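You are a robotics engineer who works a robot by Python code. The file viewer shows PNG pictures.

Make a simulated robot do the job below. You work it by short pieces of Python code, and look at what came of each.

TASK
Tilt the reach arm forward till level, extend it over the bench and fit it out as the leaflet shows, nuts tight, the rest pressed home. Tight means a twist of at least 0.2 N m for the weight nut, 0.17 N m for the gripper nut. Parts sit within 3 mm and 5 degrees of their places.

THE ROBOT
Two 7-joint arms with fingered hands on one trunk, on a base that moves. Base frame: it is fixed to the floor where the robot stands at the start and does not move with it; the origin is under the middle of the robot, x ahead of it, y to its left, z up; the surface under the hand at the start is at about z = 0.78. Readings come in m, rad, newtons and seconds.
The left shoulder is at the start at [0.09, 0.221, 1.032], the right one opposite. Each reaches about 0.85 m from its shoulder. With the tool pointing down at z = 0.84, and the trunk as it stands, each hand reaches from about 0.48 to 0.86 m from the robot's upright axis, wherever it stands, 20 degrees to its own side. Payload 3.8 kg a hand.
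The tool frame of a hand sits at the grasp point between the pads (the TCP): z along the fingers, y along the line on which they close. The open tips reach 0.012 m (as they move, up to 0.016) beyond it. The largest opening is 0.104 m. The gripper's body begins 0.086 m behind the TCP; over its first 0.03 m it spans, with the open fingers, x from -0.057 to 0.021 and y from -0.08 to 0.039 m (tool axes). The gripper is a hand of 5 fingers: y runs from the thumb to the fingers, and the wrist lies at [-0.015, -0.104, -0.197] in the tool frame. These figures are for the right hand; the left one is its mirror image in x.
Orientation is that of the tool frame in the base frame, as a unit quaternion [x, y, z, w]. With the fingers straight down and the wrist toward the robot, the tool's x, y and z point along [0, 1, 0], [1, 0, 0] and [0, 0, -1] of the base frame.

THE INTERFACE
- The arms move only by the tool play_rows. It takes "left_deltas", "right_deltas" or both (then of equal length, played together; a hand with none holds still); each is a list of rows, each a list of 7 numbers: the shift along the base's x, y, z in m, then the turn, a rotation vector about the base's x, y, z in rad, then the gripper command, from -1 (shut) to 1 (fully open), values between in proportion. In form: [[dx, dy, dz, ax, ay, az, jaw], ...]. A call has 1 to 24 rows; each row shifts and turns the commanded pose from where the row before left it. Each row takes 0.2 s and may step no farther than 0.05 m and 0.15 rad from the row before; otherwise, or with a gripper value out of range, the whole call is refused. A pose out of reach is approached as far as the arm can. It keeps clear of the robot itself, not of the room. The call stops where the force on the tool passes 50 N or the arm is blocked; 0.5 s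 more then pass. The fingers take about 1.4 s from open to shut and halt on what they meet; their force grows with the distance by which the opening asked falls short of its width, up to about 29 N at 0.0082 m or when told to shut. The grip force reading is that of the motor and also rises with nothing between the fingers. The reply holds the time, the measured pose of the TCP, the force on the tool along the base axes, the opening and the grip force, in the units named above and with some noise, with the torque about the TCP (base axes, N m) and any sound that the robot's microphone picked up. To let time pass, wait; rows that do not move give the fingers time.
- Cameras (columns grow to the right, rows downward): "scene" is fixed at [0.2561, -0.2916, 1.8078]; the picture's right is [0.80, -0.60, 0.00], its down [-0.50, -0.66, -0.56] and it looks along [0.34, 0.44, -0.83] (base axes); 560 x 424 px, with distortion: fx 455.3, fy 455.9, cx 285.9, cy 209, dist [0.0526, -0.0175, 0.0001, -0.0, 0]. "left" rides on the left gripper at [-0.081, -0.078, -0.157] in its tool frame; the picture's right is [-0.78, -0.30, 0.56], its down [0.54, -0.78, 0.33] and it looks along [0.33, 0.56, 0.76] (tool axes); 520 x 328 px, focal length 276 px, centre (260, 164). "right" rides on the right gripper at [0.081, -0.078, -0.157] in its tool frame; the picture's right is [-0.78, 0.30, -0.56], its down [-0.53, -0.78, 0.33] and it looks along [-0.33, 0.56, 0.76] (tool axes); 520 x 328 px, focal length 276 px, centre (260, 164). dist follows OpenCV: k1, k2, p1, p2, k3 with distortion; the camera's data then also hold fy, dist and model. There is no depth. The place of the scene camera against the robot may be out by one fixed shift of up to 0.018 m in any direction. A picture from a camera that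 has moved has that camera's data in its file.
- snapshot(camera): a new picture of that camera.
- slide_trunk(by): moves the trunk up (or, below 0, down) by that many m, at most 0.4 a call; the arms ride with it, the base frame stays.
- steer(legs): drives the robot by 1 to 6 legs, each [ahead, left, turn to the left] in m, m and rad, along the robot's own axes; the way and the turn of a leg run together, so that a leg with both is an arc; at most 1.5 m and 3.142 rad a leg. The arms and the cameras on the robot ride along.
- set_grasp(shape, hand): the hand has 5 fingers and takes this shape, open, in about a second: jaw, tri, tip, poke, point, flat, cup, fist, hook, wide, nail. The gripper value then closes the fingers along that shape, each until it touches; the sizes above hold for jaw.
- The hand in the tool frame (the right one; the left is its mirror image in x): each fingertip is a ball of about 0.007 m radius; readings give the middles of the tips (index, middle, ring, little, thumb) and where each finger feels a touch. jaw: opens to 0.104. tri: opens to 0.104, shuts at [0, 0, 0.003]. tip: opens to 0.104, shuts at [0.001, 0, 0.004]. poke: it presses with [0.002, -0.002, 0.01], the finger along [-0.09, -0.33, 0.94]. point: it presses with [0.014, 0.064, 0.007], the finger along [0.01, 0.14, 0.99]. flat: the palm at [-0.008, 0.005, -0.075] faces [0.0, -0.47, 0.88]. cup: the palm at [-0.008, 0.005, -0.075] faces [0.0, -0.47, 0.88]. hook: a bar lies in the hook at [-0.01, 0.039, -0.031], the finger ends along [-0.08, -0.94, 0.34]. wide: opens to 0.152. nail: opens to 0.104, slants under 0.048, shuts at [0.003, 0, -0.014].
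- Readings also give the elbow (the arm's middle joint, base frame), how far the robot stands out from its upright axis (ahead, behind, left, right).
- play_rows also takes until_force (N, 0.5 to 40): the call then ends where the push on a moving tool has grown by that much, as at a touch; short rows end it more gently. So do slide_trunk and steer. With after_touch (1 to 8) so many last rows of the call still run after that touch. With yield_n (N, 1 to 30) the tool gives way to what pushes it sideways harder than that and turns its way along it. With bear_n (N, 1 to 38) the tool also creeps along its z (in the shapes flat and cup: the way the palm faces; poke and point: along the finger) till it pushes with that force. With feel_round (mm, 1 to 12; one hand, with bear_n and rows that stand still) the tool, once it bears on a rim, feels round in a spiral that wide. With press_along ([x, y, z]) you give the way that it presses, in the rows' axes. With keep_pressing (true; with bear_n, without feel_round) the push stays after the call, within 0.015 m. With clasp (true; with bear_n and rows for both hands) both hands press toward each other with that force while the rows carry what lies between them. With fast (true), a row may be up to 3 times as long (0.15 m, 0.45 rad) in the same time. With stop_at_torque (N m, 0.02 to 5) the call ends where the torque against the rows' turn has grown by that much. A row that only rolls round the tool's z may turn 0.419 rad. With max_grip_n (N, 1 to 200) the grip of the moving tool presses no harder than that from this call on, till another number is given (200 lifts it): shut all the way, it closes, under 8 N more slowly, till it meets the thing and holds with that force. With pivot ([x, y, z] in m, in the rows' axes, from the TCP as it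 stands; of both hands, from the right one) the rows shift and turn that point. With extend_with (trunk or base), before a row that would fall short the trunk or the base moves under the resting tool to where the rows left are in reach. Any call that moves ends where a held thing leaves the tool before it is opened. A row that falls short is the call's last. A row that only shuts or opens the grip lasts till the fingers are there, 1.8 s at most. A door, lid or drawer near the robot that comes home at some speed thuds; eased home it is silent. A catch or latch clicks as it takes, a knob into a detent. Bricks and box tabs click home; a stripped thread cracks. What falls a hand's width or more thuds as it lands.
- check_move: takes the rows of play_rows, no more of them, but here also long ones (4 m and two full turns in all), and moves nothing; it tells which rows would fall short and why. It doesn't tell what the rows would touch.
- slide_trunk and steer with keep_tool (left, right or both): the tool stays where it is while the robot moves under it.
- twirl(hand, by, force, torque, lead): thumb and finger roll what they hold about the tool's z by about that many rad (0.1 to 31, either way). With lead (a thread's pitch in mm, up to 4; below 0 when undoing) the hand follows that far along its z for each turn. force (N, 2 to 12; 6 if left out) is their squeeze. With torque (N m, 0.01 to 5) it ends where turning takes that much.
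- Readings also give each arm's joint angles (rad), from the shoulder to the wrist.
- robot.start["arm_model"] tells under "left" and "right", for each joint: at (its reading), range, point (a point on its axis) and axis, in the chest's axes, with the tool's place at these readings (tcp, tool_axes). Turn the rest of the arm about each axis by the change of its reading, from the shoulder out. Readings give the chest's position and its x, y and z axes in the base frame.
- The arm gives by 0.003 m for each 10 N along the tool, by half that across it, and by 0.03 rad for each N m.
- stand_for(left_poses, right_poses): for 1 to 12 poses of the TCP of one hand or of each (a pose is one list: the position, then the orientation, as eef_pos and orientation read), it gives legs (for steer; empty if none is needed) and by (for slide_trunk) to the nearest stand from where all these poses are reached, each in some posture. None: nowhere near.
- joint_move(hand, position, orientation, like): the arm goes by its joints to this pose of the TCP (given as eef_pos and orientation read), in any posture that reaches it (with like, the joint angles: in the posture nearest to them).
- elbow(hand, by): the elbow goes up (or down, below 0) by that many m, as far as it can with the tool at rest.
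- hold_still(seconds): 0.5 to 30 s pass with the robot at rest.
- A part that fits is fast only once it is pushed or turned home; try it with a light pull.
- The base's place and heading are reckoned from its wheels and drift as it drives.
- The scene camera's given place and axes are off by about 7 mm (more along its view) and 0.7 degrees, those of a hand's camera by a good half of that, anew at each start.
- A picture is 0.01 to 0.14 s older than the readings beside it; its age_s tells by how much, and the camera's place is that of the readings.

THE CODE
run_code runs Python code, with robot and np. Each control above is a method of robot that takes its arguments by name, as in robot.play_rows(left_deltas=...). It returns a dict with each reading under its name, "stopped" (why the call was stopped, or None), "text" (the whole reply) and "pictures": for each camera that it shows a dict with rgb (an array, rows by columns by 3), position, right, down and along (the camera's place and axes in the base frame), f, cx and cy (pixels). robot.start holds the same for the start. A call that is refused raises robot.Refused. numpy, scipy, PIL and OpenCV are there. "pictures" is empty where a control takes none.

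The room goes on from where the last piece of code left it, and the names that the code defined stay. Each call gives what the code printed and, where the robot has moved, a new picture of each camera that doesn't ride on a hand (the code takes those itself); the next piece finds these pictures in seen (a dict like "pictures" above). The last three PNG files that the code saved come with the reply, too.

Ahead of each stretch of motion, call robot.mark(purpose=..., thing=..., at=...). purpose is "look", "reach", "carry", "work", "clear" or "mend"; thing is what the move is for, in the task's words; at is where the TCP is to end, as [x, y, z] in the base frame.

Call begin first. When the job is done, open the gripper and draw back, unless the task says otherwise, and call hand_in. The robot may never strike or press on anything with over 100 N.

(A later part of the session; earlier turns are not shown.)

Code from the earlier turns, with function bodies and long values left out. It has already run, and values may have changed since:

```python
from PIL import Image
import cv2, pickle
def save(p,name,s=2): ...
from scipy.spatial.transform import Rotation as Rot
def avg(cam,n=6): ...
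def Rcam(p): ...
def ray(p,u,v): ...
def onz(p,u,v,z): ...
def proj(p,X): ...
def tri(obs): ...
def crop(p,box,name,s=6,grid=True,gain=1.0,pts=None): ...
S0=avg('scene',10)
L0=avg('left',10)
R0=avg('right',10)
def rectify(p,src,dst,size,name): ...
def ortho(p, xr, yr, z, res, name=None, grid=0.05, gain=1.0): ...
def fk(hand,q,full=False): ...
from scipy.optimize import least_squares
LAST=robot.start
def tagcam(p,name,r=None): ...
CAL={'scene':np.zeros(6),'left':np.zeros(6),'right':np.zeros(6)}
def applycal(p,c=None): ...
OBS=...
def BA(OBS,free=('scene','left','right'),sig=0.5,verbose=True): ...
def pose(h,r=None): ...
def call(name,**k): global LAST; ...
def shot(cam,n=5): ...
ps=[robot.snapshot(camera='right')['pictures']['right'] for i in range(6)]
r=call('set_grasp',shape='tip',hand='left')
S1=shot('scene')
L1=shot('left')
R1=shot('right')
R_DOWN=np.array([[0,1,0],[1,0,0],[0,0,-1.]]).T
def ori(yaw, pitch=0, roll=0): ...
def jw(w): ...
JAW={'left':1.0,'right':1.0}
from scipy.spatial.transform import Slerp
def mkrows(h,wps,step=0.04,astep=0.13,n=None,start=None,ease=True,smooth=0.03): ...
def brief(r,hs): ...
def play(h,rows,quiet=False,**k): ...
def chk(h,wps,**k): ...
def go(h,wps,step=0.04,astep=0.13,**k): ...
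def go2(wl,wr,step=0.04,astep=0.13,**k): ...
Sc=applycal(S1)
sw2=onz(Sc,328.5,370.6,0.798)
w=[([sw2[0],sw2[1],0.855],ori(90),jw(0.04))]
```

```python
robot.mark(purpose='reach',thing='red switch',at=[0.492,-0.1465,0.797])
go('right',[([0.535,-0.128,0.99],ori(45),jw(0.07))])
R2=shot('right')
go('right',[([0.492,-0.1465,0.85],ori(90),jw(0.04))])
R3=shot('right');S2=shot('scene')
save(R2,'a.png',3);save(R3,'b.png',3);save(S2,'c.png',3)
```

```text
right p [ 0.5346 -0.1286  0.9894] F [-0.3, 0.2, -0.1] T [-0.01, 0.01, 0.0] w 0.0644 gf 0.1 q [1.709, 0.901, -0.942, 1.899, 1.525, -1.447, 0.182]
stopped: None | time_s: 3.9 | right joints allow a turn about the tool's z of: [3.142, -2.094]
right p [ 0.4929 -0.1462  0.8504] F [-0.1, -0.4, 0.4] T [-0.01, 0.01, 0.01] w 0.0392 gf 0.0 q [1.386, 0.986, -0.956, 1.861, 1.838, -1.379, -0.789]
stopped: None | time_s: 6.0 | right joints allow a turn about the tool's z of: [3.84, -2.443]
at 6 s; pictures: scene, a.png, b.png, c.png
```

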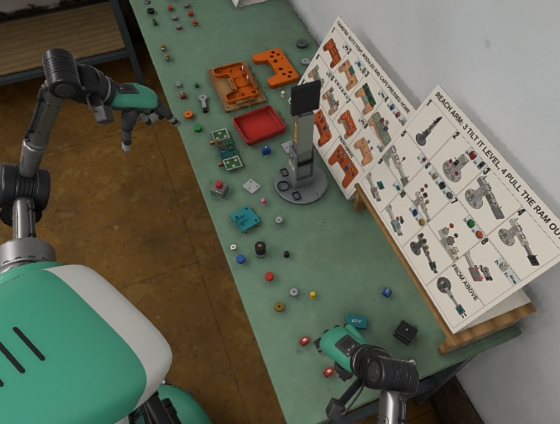

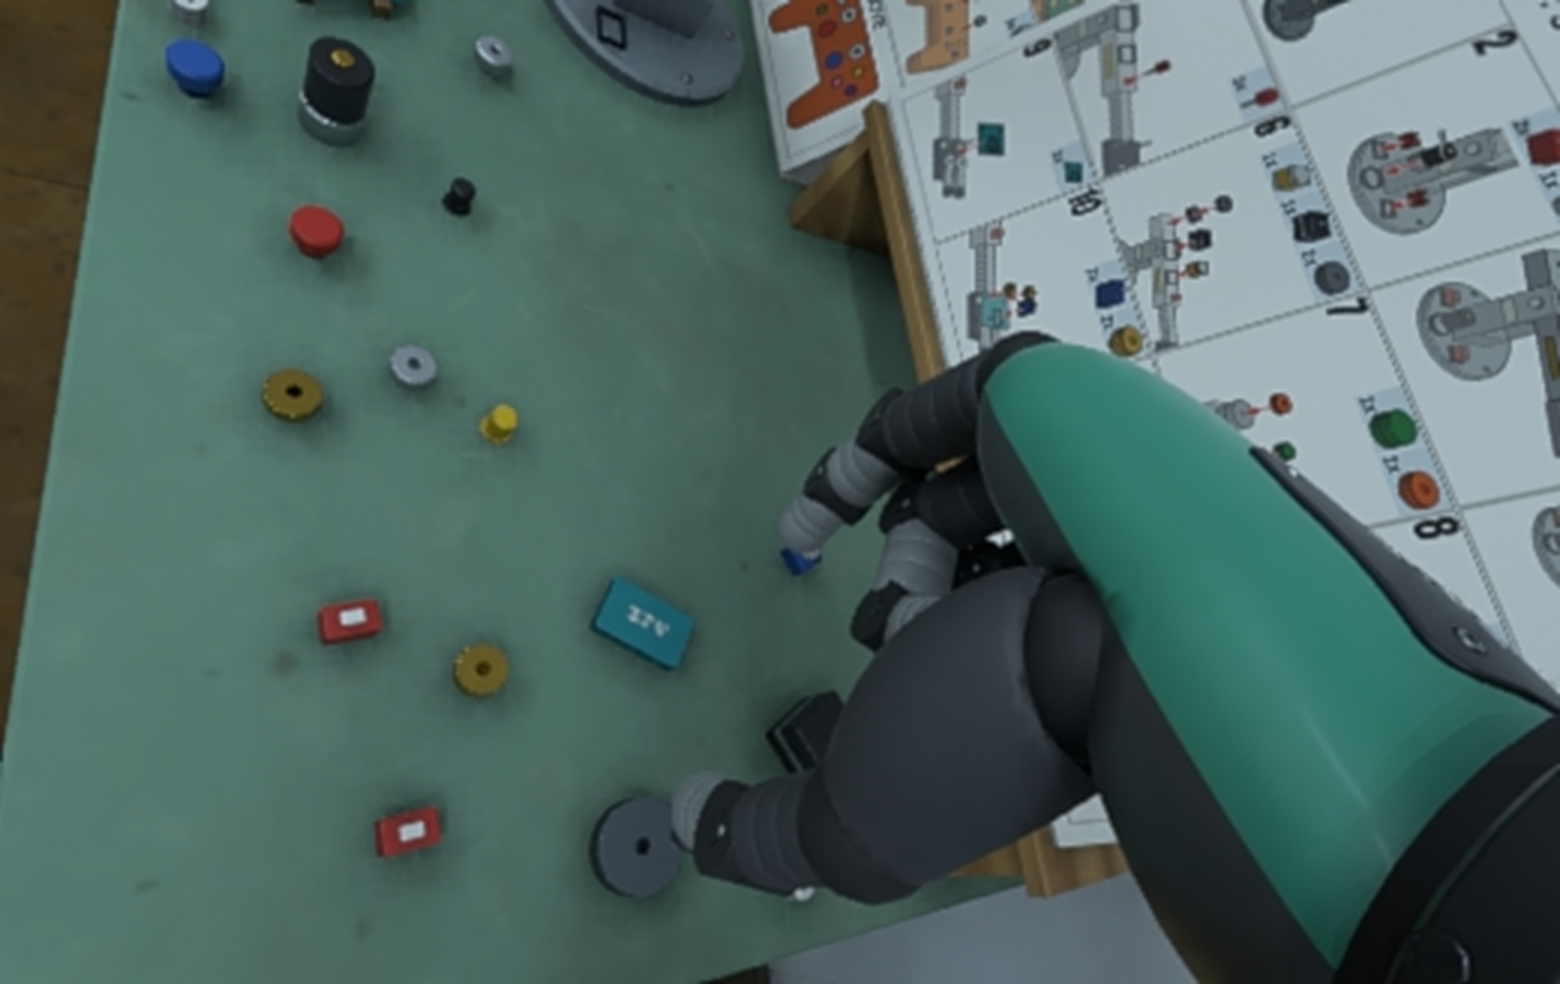

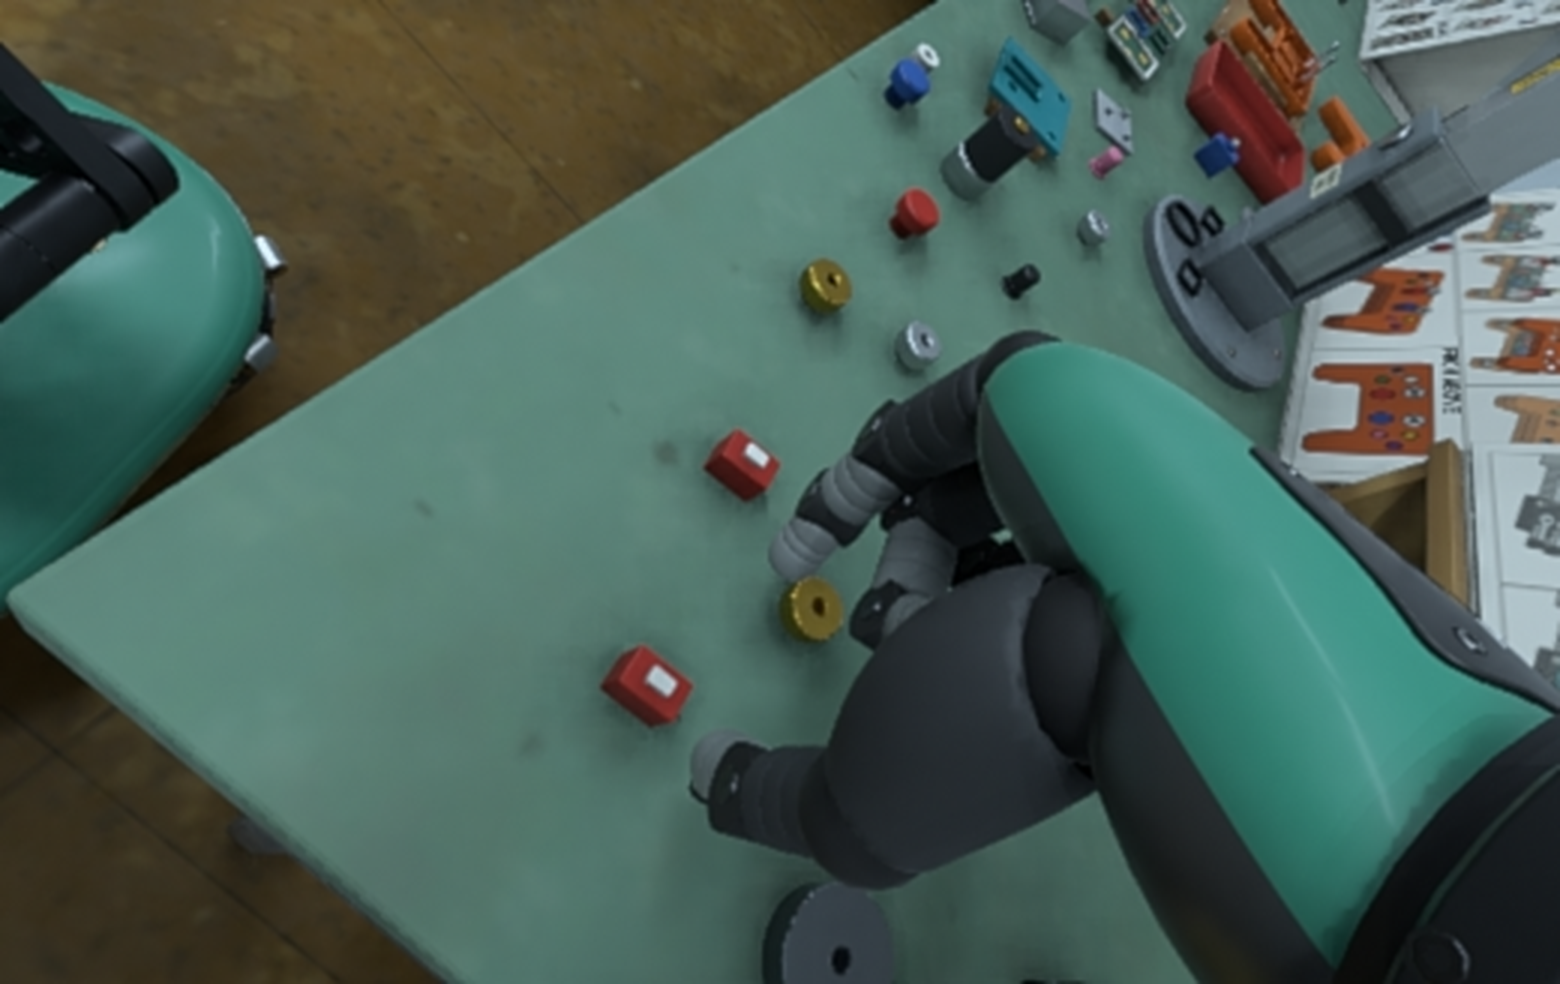

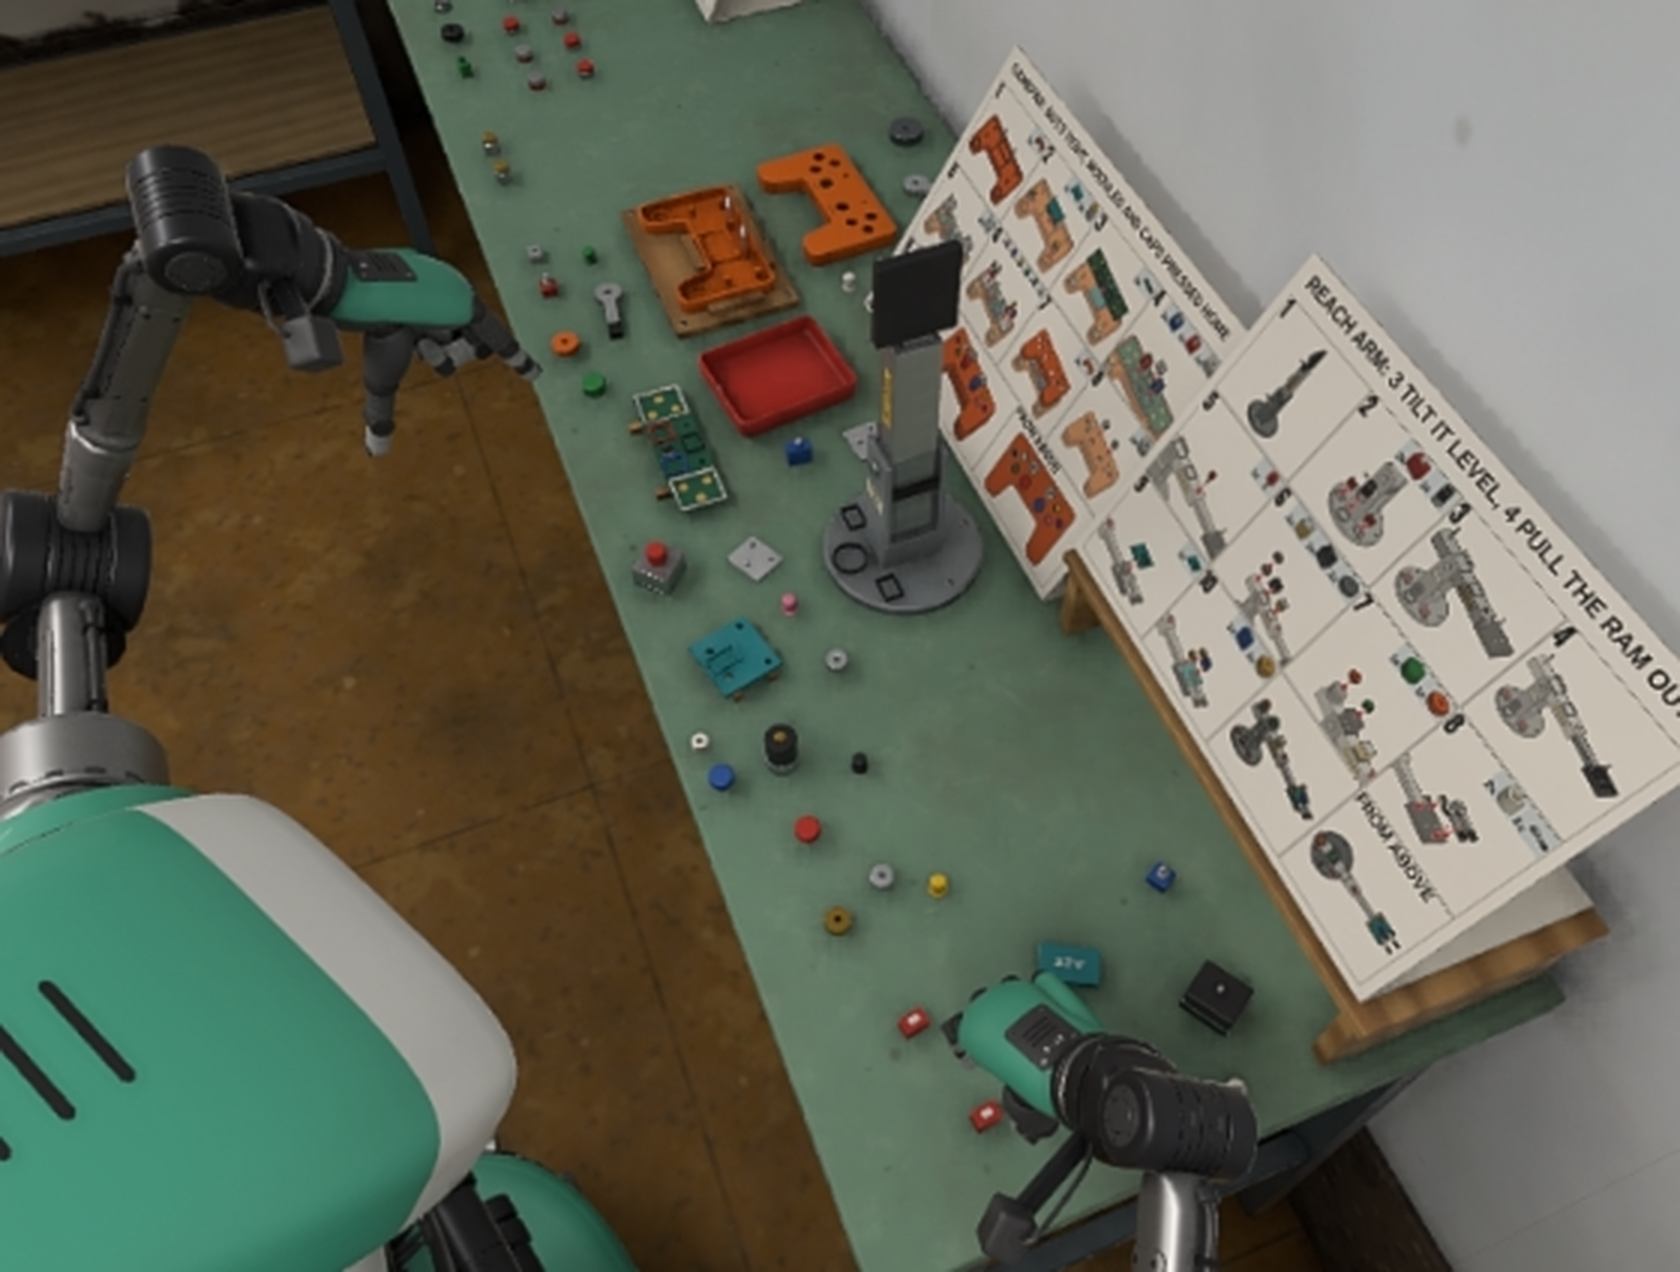

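```python
def blob(p,u,v,r,mode='dark',it=4):
    im=p['rgbf']
    if mode=='dark': g=-im.mean(2)
    elif mode=='darkR': g=-im[...,0]
    elif mode=='bright': g=im.mean(2)
    elif mode=='white': g=im[...,1:].mean(2)
    elif mode=='yellow': g=im[...,0]+im[...,1]-1.5*im[...,2]
    elif mode=='red': g=im[...,0]-im[...,1]
    s=4
    for _ in range(it):
        xs=np.arange(-r,r+1e-6,1/s);XX,YY=np.meshgrid(xs,xs)
        G=cv2.remap(g.astype(np.float32),(u+XX).astype(np.float32),(v+YY).astype(np.float32),cv2.INTER_CUBIC,borderMode=cv2.BORDER_REPLICATE)
        rr=np.hypot(XX,YY);m=rr<=r
        bg=np.percentile(G[m&(rr>0.75*r)],60);pk=G[rr<0.7*r].max()
        W=np.clip((G-(bg+0.35*(pk-bg)))/(0.3*(pk-bg)+1e-6),0,1)*m
        u+=(W*XX).sum()/W.sum();v+=(W*YY).sum()/W.sum()
    return (p,float(u),float(v))
def b3(p,X,Y,r,mode='dark',s=3): return blob(p,(X+.5)/s-.5,(Y+.5)/s-.5,r,mode)
def m3(p,X,Y,s=3): return (p,(X+.5)/s-.5,(Y+.5)/s-.5)
OBS['sw2']=[blob(S0,328.5,370.6,3,'white'),b3(R2,412,831,7,'white'),b3(R3,661,681,8,'white')]
OBS['sw1']=[blob(S0,304.2,339.2,3,'white'),blob(R0,75.7,314,5,'white'),b3(R2,352,617,7,'white'),b3(R3,756,456,6,'white')]
OBS['brass2']=[blob(S0,328.5,340.8,2.5,'darkR'),blob(R0,114,292.5,4,'darkR'),b3(R2,483,668,4.5,'darkR'),b3(R3,818,606,5,'darkR')]
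OBS['brass1']=[blob(S0,278.7,305.8,2.5,'darkR'),blob(R0,4.5,286.3,4,'darkR'),b3(R2,294,391,4,'darkR'),b3(R3,833,279,3.5,'darkR')]
OBS['grey']=[blob(S0,293.5,291.2,2.5),blob(R0,26.0,249,4),b3(R2,414,363,3.5),b3(R3,926,341,3)]
OBS['motor']=[blob(S0,259.4,244.9,3.5,'yellow'),blob(L0,468.5,107.5,6,'yellow'),b3(R2,343,58,6,'yellow'),b3(R3,1021,124,4,'yellow')]
OBS['w2']=[b3(R0,533,862,5),b3(R2,643,846,5),b3(R3,841,960,7)]
OBS['sp']=[blob(S0,278.3,219.3,2),blob(L0,399.7,97,3),b3(R2,494,53,2.5),b3(R3,1098,227,2)]
OBS['wsp']=[blob(S0,232.6,246.3,2),blob(L0,452.3,162.3,3),b3(R3,928,56,2.2)]
OBS['sockR']=[(S0,296.1,195.3),(L0,358.3,78.4),m3(R2,611,27),m3(R3,1190,277)]
OBS['sockM']=[(S0,282.7,185.7),(L0,338.6,96.5),m3(R3,1184,222)]
OBS['screwR']=[(S0,316.3,193.3),(L0,359.1,55.4),(R0,8.7,73),m3(R2,687,78),m3(R3,1232,354)]
OBS['spot']=[blob(S0,297.9,351,3.5),b3(R2,286,663,7),b3(R3,666,453,7)]
OBS['servo']=[blob(S0,265.5,146.4,2.5,'white'),blob(L0,273.2,120.0,3,'white'),b3(R3,1234,144,2.5,'white')]
OBS['lorange']=[b3(R0,856,353,7,'red'),b3(R2,1419,490,9,'red'),b3(S0,1438,704,6,'red')]
X=BA(OBS)
```

```text
scene [ 0.0084  0.013   0.0067  0.0062  0.0014 -0.0006]
left [ 0.0017  0.0004 -0.0065  0.0004  0.009  -0.0029]
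right [ 0.0011  0.0013  0.0006  0.0006 -0.0014  0.0032]
sockM [0.7093 0.3052 0.7963] [[-0.1, -0.2], [0.1, 0.0], [0.0, 0.1]]
sockL [0.7421 0.3424 0.7944] [[0.0, -0.0], [0.0, 0.0]]
sockR [0.7193 0.2578 0.7953] [[-0.0, -0.2], [-0.1, -0.2], [-0.2, 0.2], [0.1, -0.1]]
hinge [0.7332 0.2999 0.909 ] [[-0.1, 0.8], [-0.4, -0.2]]
screwR [0.7674 0.23   0.793 ] [[-0.0, 0.3], [-0.1, -0.1], [0.2, -0.4], [0.0, 0.3], [-0.2, -0.6]]
lab [0.743  0.2967 0.9571] [[0.0, -0.3], [0.2, 0.1]]
motor [0.5423 0.178  0.8231] [[-0.2, -0.1], [-0.1, -0.2], [-0.2, 0.1], [0.0, 0.1]]
wsp [0.4967 0.2316 0.7866] [[0.3, 0.4], [0.1, 0.6], [0.7, 0.1]]
pin [0.5656 0.4023 0.8166] [[0.0, -0.0], [0.0, 0.0]]
pink [0.6387 0.3009 0.7938] [[-0.1, 0.1], [-0.1, -0.1]]
sp [0.6354 0.2262 0.7937] [[-0.2, -0.4], [0.0, -0.1], [-0.3, 0.1], [0.1, 0.3]]
servo [0.7488 0.4401 0.8086] [[0.0, -0.1], [0.1, 0.1], [0.1, 0.0]]
w1 [1.1387 0.7684 0.7949] [[0.0, 0.1], [-0.1, 0.0]]
jaw2 [1.0907 0.6888 0.7923] [[-0.0, -0.1], [0.1, 0.0]]
pcb1 [0.677  0.5786 0.7952] [[0.0, -0.2], [0.1, 0.0]]
pcb2 [0.6582 0.4642 0.7935] [[0.1, -0.3], [0.2, 0.1]]
bl [ 0.7211 -0.09    0.7938] [[-0.2, 0.1], [0.1, -0.1]]
step [ 0.681  -0.185   0.8133] [[-0.1, 0.0], [0.0, -0.1]]
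wsp2 [ 0.6479 -0.241   0.7886] [[0.1, -0.0], [-0.1, 0.1]]
BR [ 0.7185 -0.2557  0.8864] [[-0.2, 0.2], [0.1, -0.2]]
brass2 [ 0.5337 -0.0983  0.7932] [[0.1, -0.2], [0.2, -0.1], [-0.2, 0.1], [-0.0, -0.1]]
brass1 [0.4937 0.033  0.7934] [[0.0, 0.0], [-0.1, -0.1], [-0.3, 0.3], [0.3, 0.1]]
grey [0.5432 0.0412 0.7935] [[0.1, -0.0], [-0.2, -0.1], [-0.2, 0.3], [0.3, 0.1]]
sw1 [ 0.4915 -0.0644  0.7972] [[0.2, -0.0], [-0.0, -0.1], [-0.1, 0.0], [0.0, -0.0]]
sw2 [ 0.4915 -0.148   0.7971] [[0.2, 0.1], [-0.0, -0.0], [0.0, -0.1]]
w2 [ 0.577  -0.1918  0.7917] [[0.5, -0.0], [-0.2, -0.1], [-0.0, -0.1]]
spot [ 0.4689 -0.0721  0.7792] [[0.0, 0.0], [-0.3, -0.0], [0.2, 0.2]]
lorange [ 0.8317 -0.1633  1.0374] [[1.0, 0.1], [-0.4, -0.3], [-0.1, 0.0]]
at 6 s; pictures: none, as the robot has not moved
```

```python
def oview(p,c,half=0.025,res=0.0001,yaw=0,gain=1.2,grid=0.005,cal=True):
    # top view centred on c, picture up = heading yaw; ticks in mm
    q=applycal(p) if cal else p
    n=int(round(2*half/res)); t=(np.arange(n)-(n-1)/2)*res
    A,B=np.meshgrid(-t,-t,indexing='ij'); ca,sa=np.cos(np.radians(yaw)),np.sin(np.radians(yaw))
    Pw=np.stack([c[0]+A*ca-B*sa,c[1]+A*sa+B*ca,np.full_like(A,c[2])],-1)
    uv=proj(q,Pw).astype(np.float32)
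    im=cv2.remap(p['rgbf'].astype(np.float32),uv[...,0],uv[...,1],cv2.INTER_CUBIC)
    im=np.clip(im*gain,0,255).astype(np.uint8)
    if grid:
        k=int(half/grid+1e-6)
        for i in range(-k,k+1):
            x=int(round((n-1)/2-i*grid/res))
            cv2.putText(im,'%d'%round(i*grid*1000),(x-8,12),0,0.35,(255,255,0),1);cv2.putText(im,'%d'%round(i*grid*1000),(2,x+4),0,0.35,(255,255,0),1)
            for j in range(-k,k+1):
                y=int(round((n-1)/2-j*grid/res)); cv2.circle(im,(x,y),2 if (i==0 and j==0) else 1,(0,255,255) if (i==0 or j==0) else (255,255,0),-1)
    return im
def mont(ims,name,cols=3):
    h=max(i.shape[0] for i in ims);w=max(i.shape[1] for i in ims);rows=(len(ims)+cols-1)//cols
    M=np.zeros((rows*(h+4),min(cols,len(ims))*(w+4),3),np.uint8)
    for k,i in enumerate(ims): M[(k//cols)*(h+4):(k//cols)*(h+4)+i.shape[0],(k%cols)*(w+4):(k%cols)*(w+4)+i.shape[1]]=i
    Image.fromarray(M).save(name)
d=np.array([0,0,-0.0015])
mont([oview(p,X[n]+d,0.02,0.00008) for n in ['sw2','sw1'] for p in [R2,R3,S0]],'a.png')
mont([oview(p,X['sockR'],0.025,0.0001,-15,1.8) for p in [R2,L0,S2]]+[oview(p,X['sockM'],0.025,0.0001,-15,1.8) for p in [R3,L0,S2]],'b.png')
crop(R3,(370,0,520,140),'c.png',8)
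```

```text
at 6 s; pictures: a.png, b.png, c.png
```

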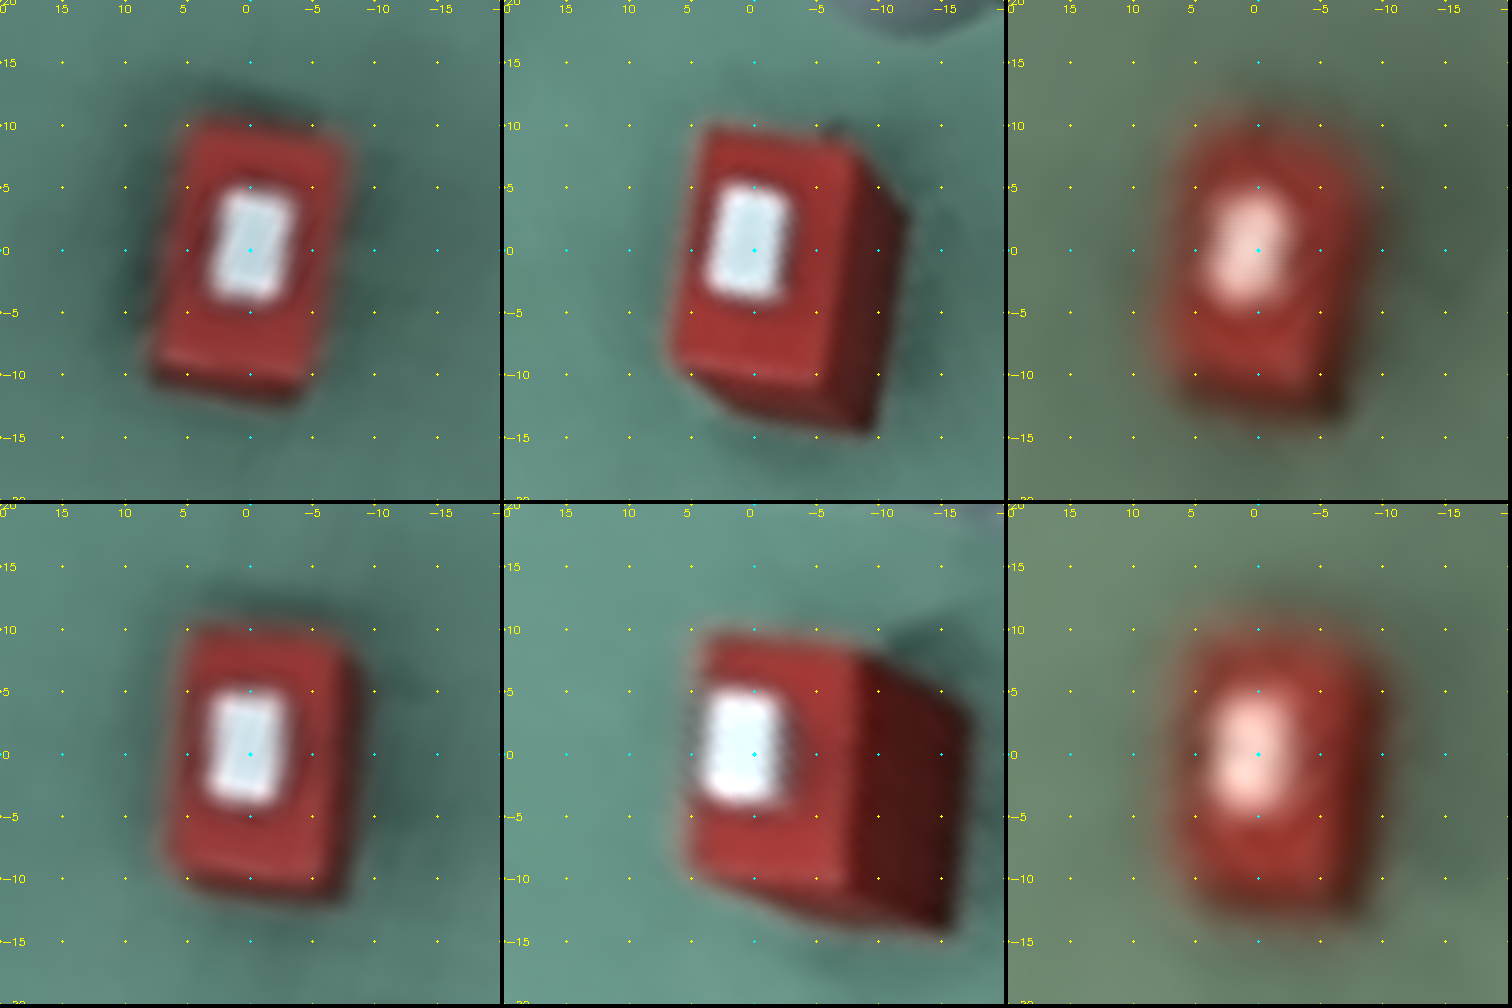

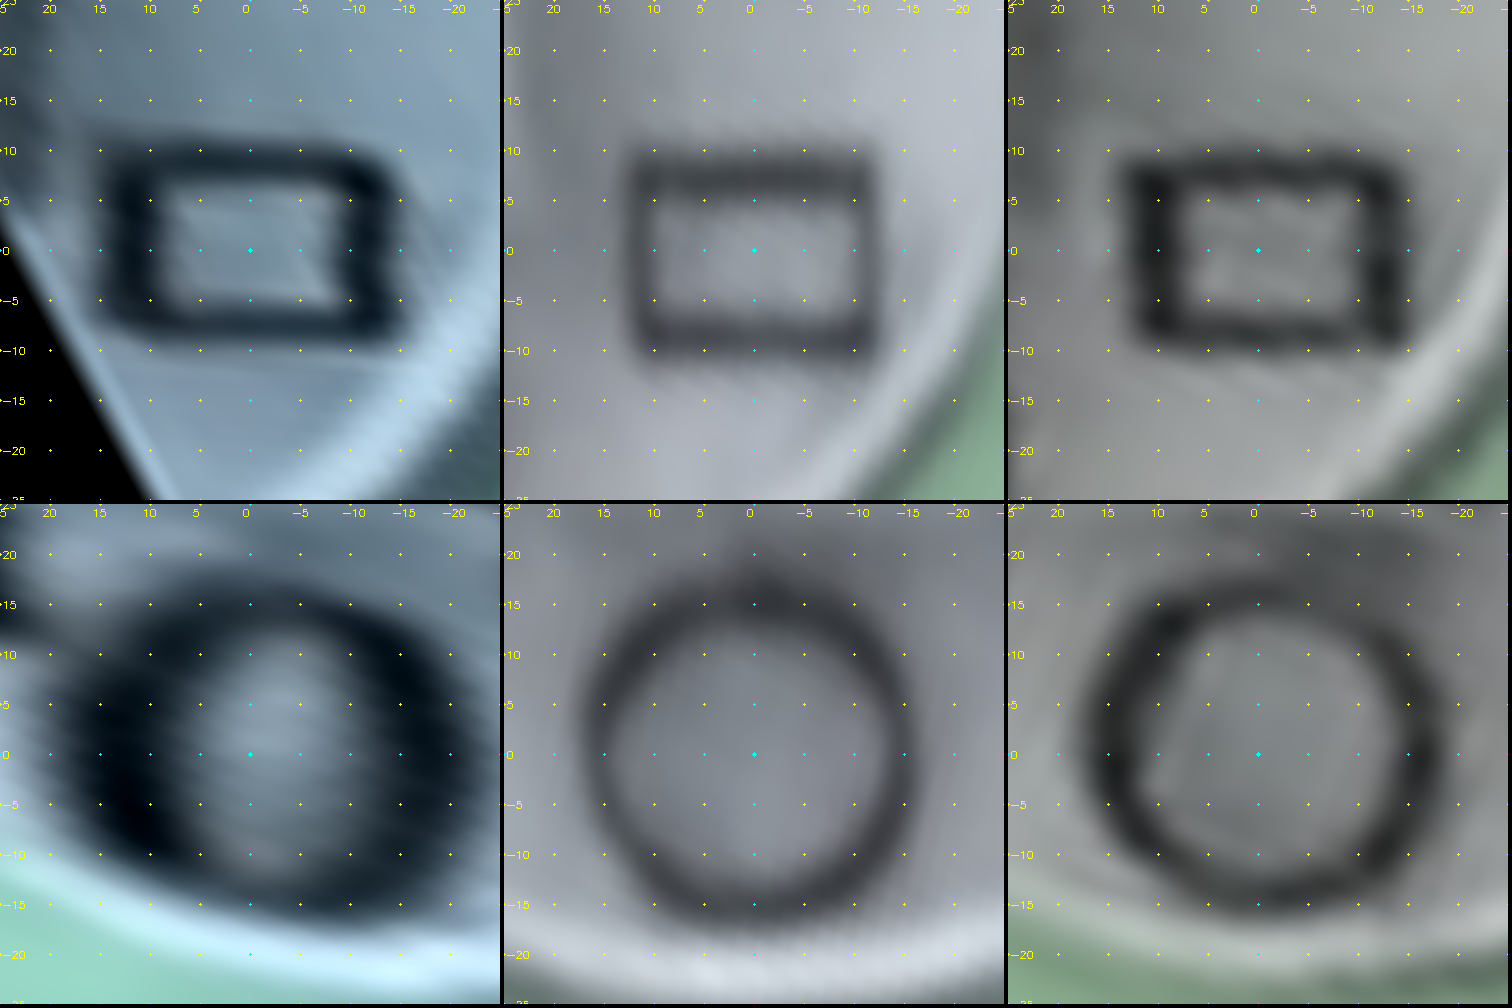

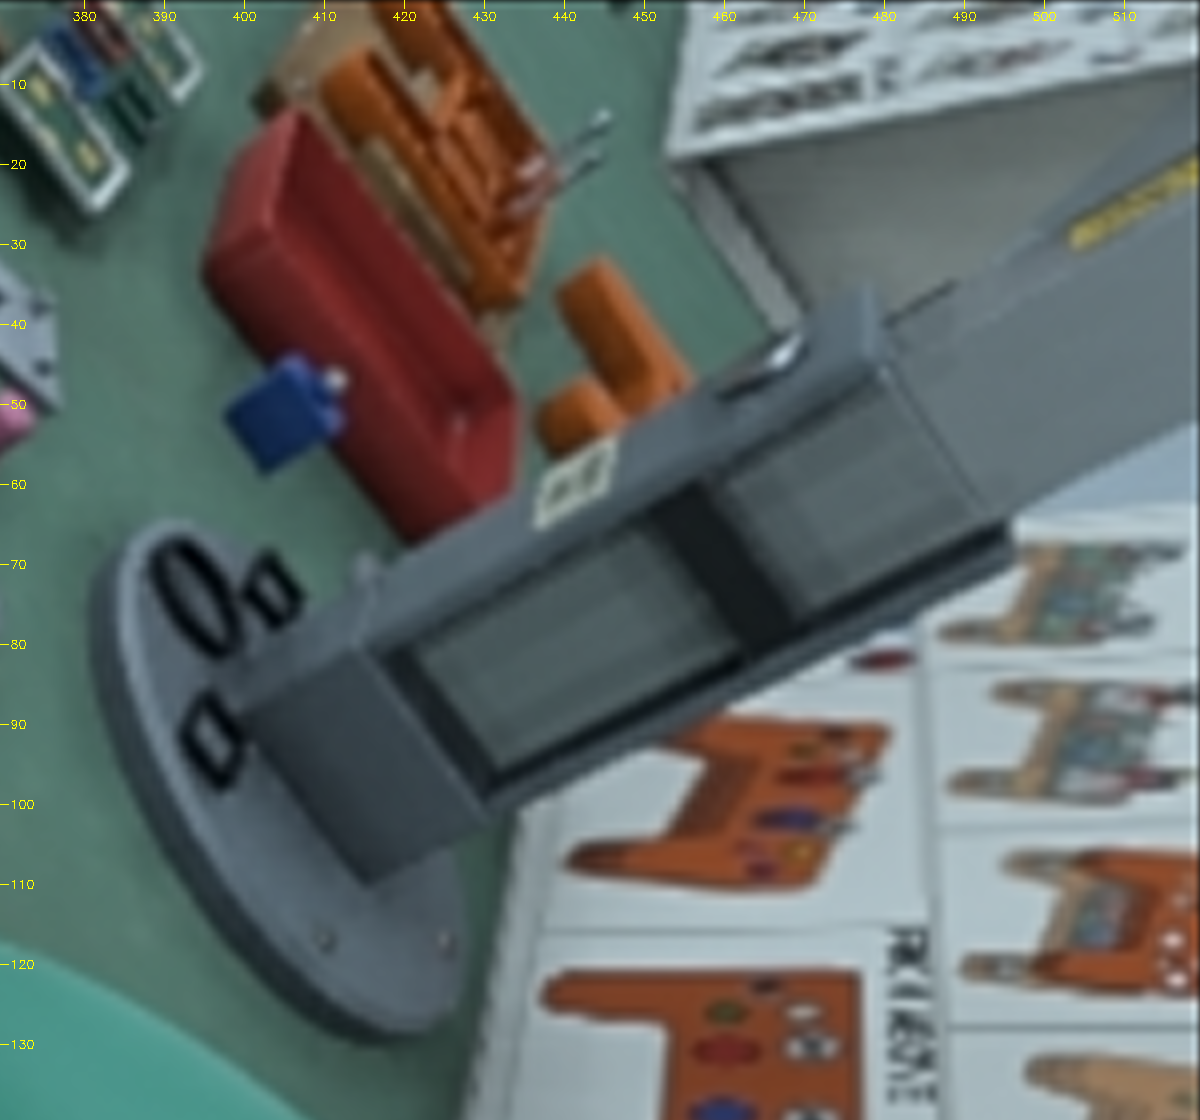

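```python
YB=-15.0
E1=np.array([np.cos(np.radians(YB)),np.sin(np.radians(YB)),0]);E2=np.array([-E1[1],E1[0],0]);EZ=np.array([0,0,1.])
O=(X['sockL']+X['sockR'])/2+0.03*E1;O[2]=0
def toB(P): P=np.asarray(P)-O; return np.array([P@E1,P@E2,P[...,2]]).T
def frB(a,b,z): return O+a*E1+b*E2+z*EZ
def onplane(p,u,v,P0,n,cal=True):
    q=applycal(p) if cal else p; d=ray(q,u,v); return q['position']+d*((P0-q['position'])@n)/(d@n)
def sview(p,c,ax_r,ax_u,hw,hh,res,gain=1.3,grid=0.01):
    q=applycal(p); nx=int(2*hw/res);ny=int(2*hh/res)
    U,V=np.meshgrid((np.arange(nx)-(nx-1)/2)*res,-(np.arange(ny)-(ny-1)/2)*res)
    Pw=c+U[...,None]*ax_r+V[...,None]*ax_u
    uv=proj(q,Pw).astype(np.float32)
    im=np.clip(cv2.remap(p['rgbf'].astype(np.float32),uv[...,0],uv[...,1],cv2.INTER_CUBIC)*gain,0,255).astype(np.uint8)
    if grid:
      for i in range(-int(hw/grid),int(hw/grid)+1):
        x=int(round((nx-1)/2+i*grid/res)); cv2.putText(im,'%d'%round(i*grid*1000),(x-8,12),0,0.35,(255,255,0),1)
        for j in range(-int(hh/grid),int(hh/grid)+1):
            y=int(round((ny-1)/2-j*grid/res)); cv2.circle(im,(x,y),1,(0,255,255) if i==0 or j==0 else (255,255,0),-1)
            if i==0: cv2.putText(im,'%d'%round(j*grid*1000),(2,y+4),0,0.35,(255,255,0),1)
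    return im
print(O)
for n in X: print(n,np.round(toB(X[n]),4))
mont([oview(p,frB(0,0,0.792),0.09,0.00025,-15,1.5,0.01) for p in [L0,S2]],'a.png')
mont([sview(L0,frB(-0.025,0,0.9),-E2,EZ,0.08,0.13,0.0003),sview(L0,frB(0,0,0.9),-E2,EZ,0.08,0.13,0.0003)],'b.png')
mont([sview(S2,frB(0,-0.018,0.96),E1,EZ,0.07,0.19,0.00035),sview(R3,frB(0,-0.018,0.96),E1,EZ,0.07,0.19,0.00035)],'c.png')
```

```text
[0.75964686 0.29236409 0.        ]
sockM [-5.200e-02 -6.000e-04  7.963e-01]
sockL [-0.0299  0.0438  0.7944]
sockR [-0.0301 -0.0438  0.7953]
hinge [-2.75e-02  4.00e-04  9.09e-01]
screwR [ 0.0236 -0.0582  0.793 ]
lab [-1.720e-02 -1.000e-04  9.571e-01]
motor [-0.1803 -0.1667  0.8231]
wsp [-0.2382 -0.1267  0.7866]
pin [-0.2159  0.056   0.8166]
pink [-0.1191 -0.023   0.7938]
sp [-0.1029 -0.096   0.7937]
servo [-0.0487  0.1399  0.8086]
w1 [0.2429 0.5579 0.7949]
jaw2 [0.2171 0.4686 0.7923]
pcb1 [-0.1539  0.2551  0.7952]
pcb2 [-0.1425  0.1397  0.7935]
bl [ 0.0617 -0.3793  0.7938]
step [ 0.0475 -0.4814  0.8133]
wsp2 [ 0.0301 -0.5441  0.7886]
BR [ 0.1021 -0.54    0.8864]
brass2 [-0.1171 -0.4358  0.7932]
brass1 [-0.1897 -0.3194  0.7934]
grey [-0.144  -0.2986  0.7935]
sw1 [-0.1667 -0.414   0.7972]
sw2 [-0.145  -0.4947  0.7971]
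w2 [-0.0511 -0.515   0.7917]
spot [-0.1865 -0.4273  0.7792]
lorange [ 0.1876 -0.4215  1.0374]
at 6 s; pictures: a.png, b.png, c.png
```

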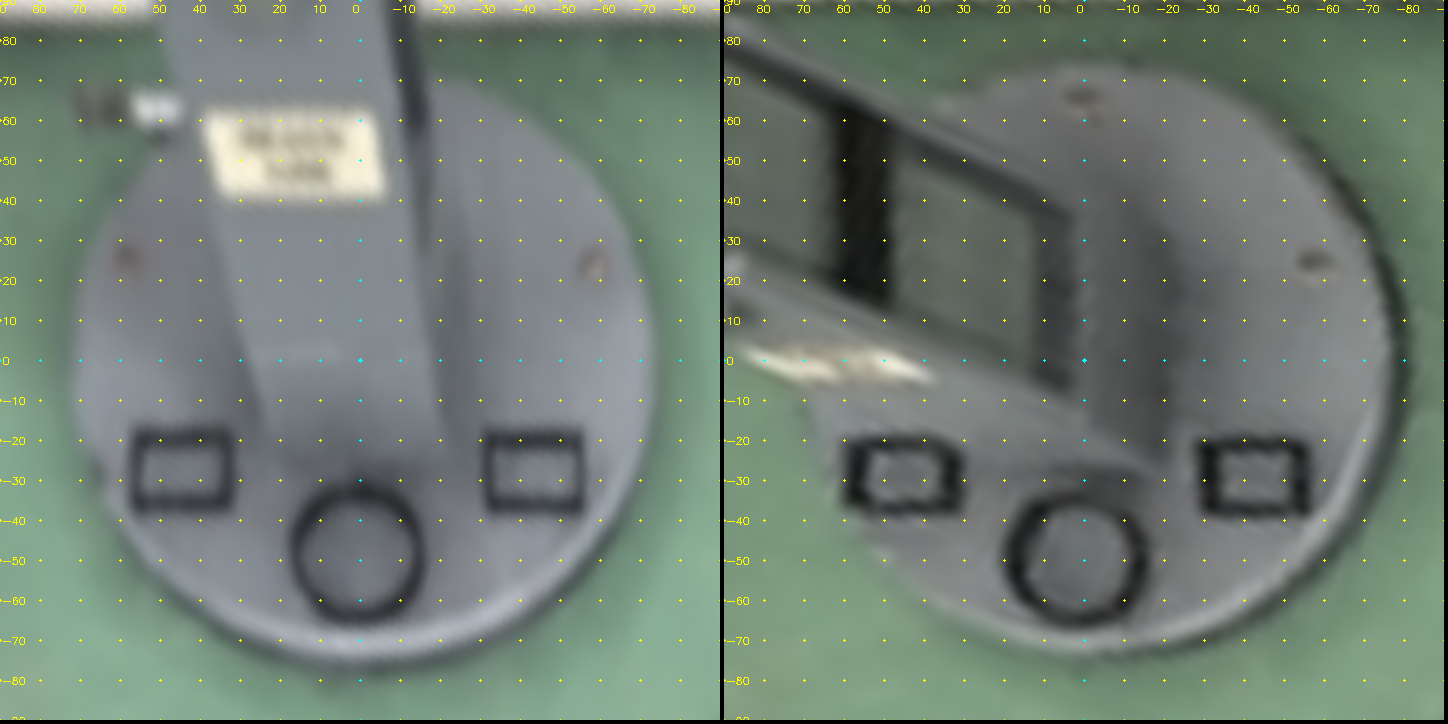

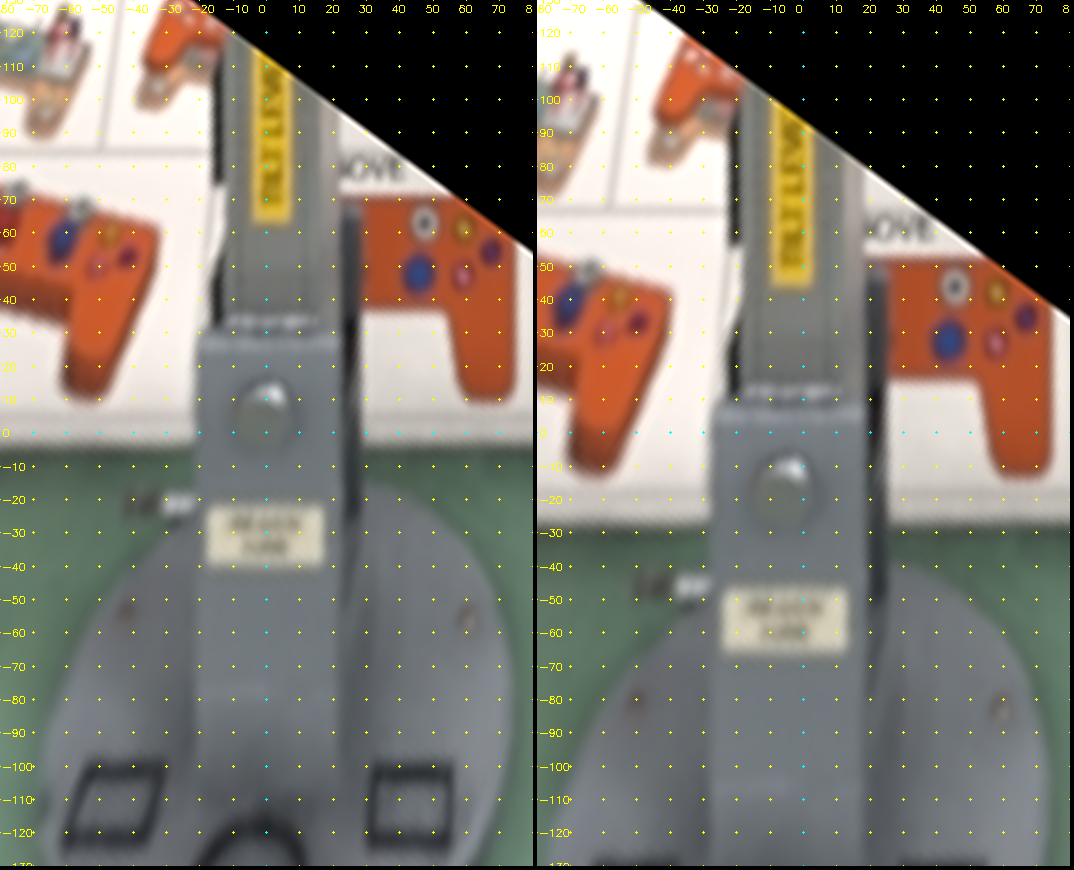

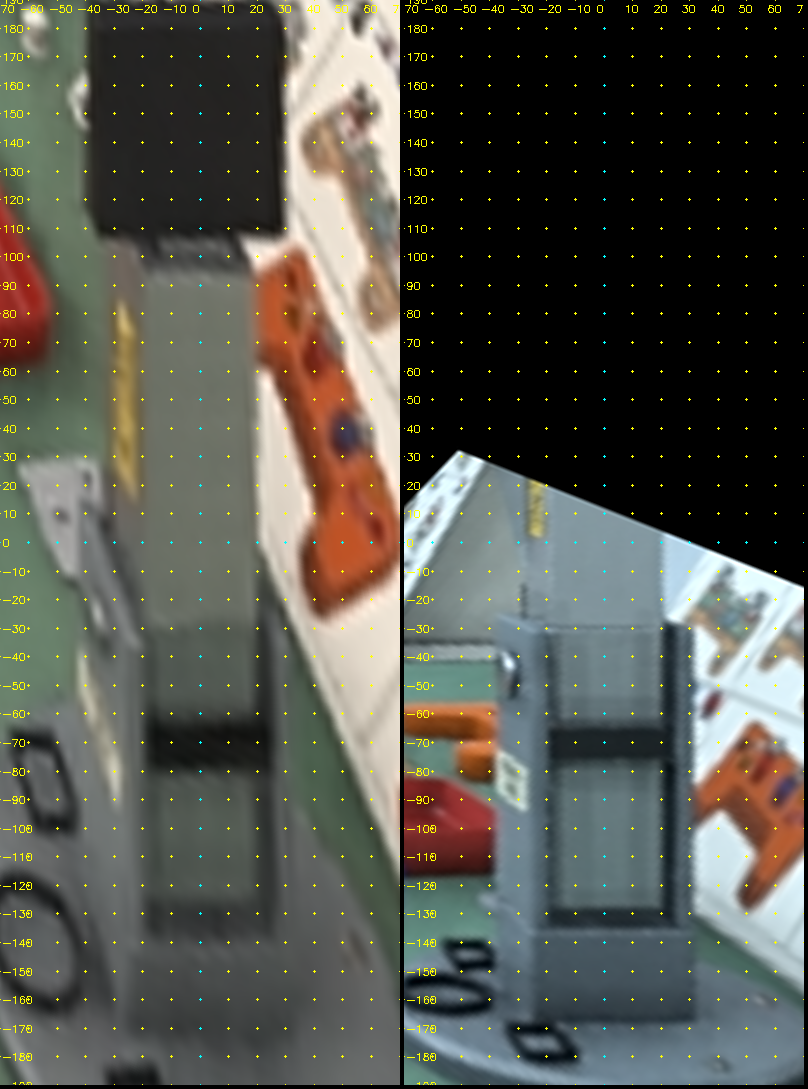

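```python
PIN={'right':np.array([0.0008,0,0.0035]),'left':np.array([-0.0008,0,0.0035])}
def tcp_for(h,P,R): return np.asarray(P,float)-R@PIN[h]
def grip(h,w=-1.0,n=15,**k):
    return play(h,[[0,0,0,0,0,0,w],[0,0,0,0,0,0,w]],max_grip_n=n,**k)
Rg=ori(82.25,0,14);Pg=tcp_for('right',[0.4915,-0.1482,0.7905],Rg)
go('right',[(Pg+[0,0,0.02],Rg,jw(0.028)),(Pg,)],step=0.015,astep=0.08)
R4=shot('right');print(LAST['right_fingertips'])
def tipsW(h,r=None):
    r=r or LAST;p,R=pose(h,r);return np.array(r[h+'_fingertips'])@R.T+p
crop(R4,(190,140,330,290),'a.png',7,pts=proj(applycal(R4),np.r_[tipsW('right')[[0,4]],[X['sw2']]]))
print(Pg,pose('right')[0],Rot.from_matrix(pose('right')[1]@Rg.T).as_rotvec())
```

```text
right p [ 0.4933 -0.1486  0.7944] F [0.4, 0.3, 0.2] T [-0.01, -0.02, 0.03] w 0.0261 gf 0.1 q [1.333, 0.929, -1.037, 1.696, 1.885, -1.381, -0.702]
stopped: None | time_s: 7.6 | right joints allow a turn about the tool's z of: [3.84, -2.269]
[[-0.0003, 0.0218, 0.0046], [-0.0091, -0.0047, -0.0471], [-0.025, -0.0069, -0.0549], [-0.0378, -0.0085, -0.0618], [0.0005, -0.022, 0.0029]]
[ 0.49310814 -0.14841886  0.7937025 ] [ 0.4933 -0.1486  0.7944] [-0.00022993  0.00686507 -0.00175285]
at 8 s; pictures: scene, a.png
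```

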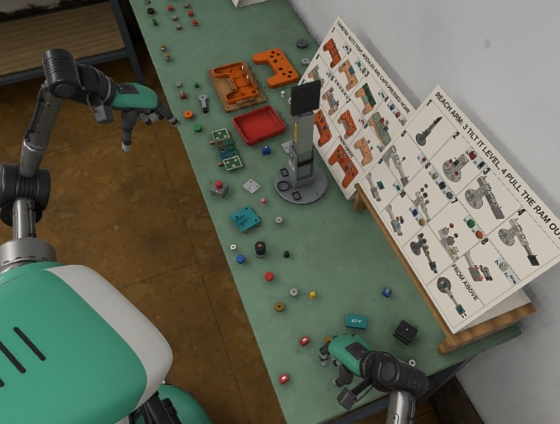

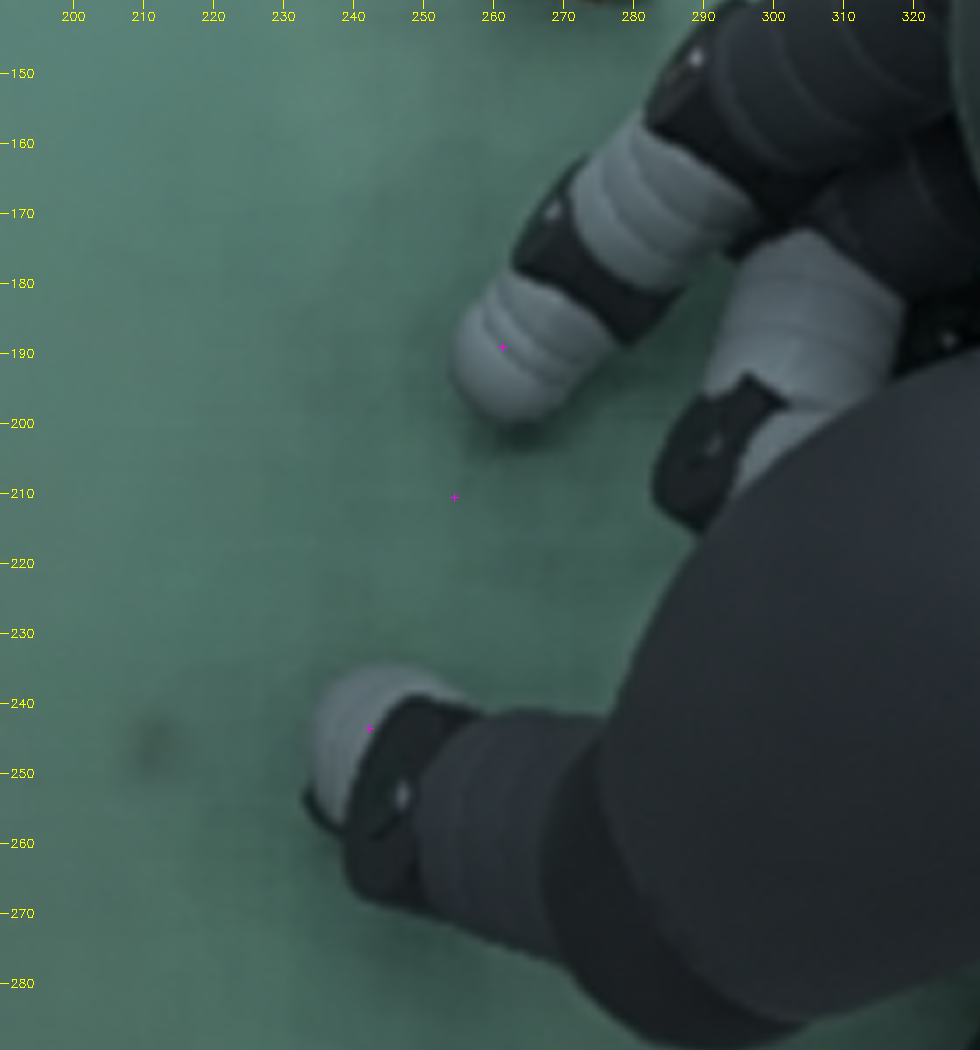

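```python
S3=shot('scene')
save(R4,'a.png',3);crop(S3,(260,310,400,424),'b.png',9)
print(LAST['text'])
JAW['right']=jw(0.04)
for r_ in mkrows('right',[(Pg+[0,0,0.02],Rg,jw(0.028)),(Pg,)],step=0.015,astep=0.08,start=(R3['tp'],R3['tR'])): print(np.round(r_,4))
JAW['right']=jw(0.028)
```

```text
time_s: 7.6
left_eef_pos: [0.4399, 0.4024, 1.0863]
left_orientation: [0.708, 0.706, 0.0, 0.0]
left_wrist_force: [-0.2, 0.6, 0.3]
left_ft_torque: [-0.02, 0.0, 0.02]
left_gripper_width: 0.1037
left_finger_force: 0.1
left_shape: tip
left_fingertips: [[-0.0008, 0.0579, 0.0024], [0.0084, -0.0041, -0.0472], [0.0249, -0.0076, -0.0551], [0.0371, -0.0085, -0.0607], [0.0005, -0.0598, 0.0021]]
left_joint angles: [1.25, 1.302, -0.007, 1.929, 1.433, -1.955, 0.375]
left_elbow: [0.1701, 0.5018, 1.009]
right_eef_pos: [0.4933, -0.1486, 0.7944]
right_orientation: [0.068, 0.99, 0.008, -0.125]
right_wrist_force: [0.4, 0.3, 0.2]
right_ft_torque: [-0.01, -0.02, 0.03]
right_gripper_width: 0.0261
right_finger_force: 0.1
right_shape: tip
right_fingertips: [[-0.0003, 0.0218, 0.0046], [-0.0091, -0.0047, -0.0471], [-0.025, -0.0069, -0.0549], [-0.0378, -0.0085, -0.0618], [0.0005, -0.022, 0.0029]]
right_joint angles: [1.333, 0.929, -1.037, 1.696, 1.885, -1.381, -0.702]
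right_elbow: [0.2658, -0.4421, 0.9463]
right joints allow a turn about the tool's z of: [3.84, -2.269]
trunk travel left (down, up): [-0.125, 0.331]
robot x, y, heading: [-0.0002, -0.0008, 0.003]
stands out: [0.596, 0.336, 0.573, 0.517]
chest position: [0.0526, 0.0008, 1.0429]
chest axes: [[0.9591, 0.0, -0.2829], [0.0, 1.0, -0.0001], [0.2829, 0.0001, 0.9591]]
[ 0.     -0.0004 -0.0067  0.0024  0.0375 -0.0212 -0.2656]
[ 1.00e-04 -5.00e-04 -8.90e-03  4.40e-03  6.81e-02 -3.86e-02 -3.29e-01]
[ 1.000e-04 -6.000e-04 -1.010e-02  4.400e-03  6.810e-02 -3.860e-02
 -3.924e-01]
[ 0.     -0.0005 -0.0111  0.0044  0.0681 -0.0386 -0.4558]
[ 0.000e+00 -2.000e-04 -1.130e-02  4.000e-04  6.100e-03 -3.500e-03
 -4.615e-01]
[ 0.     -0.     -0.0085  0.      0.      0.     -0.4615]
at 8 s; pictures: a.png, b.png
```

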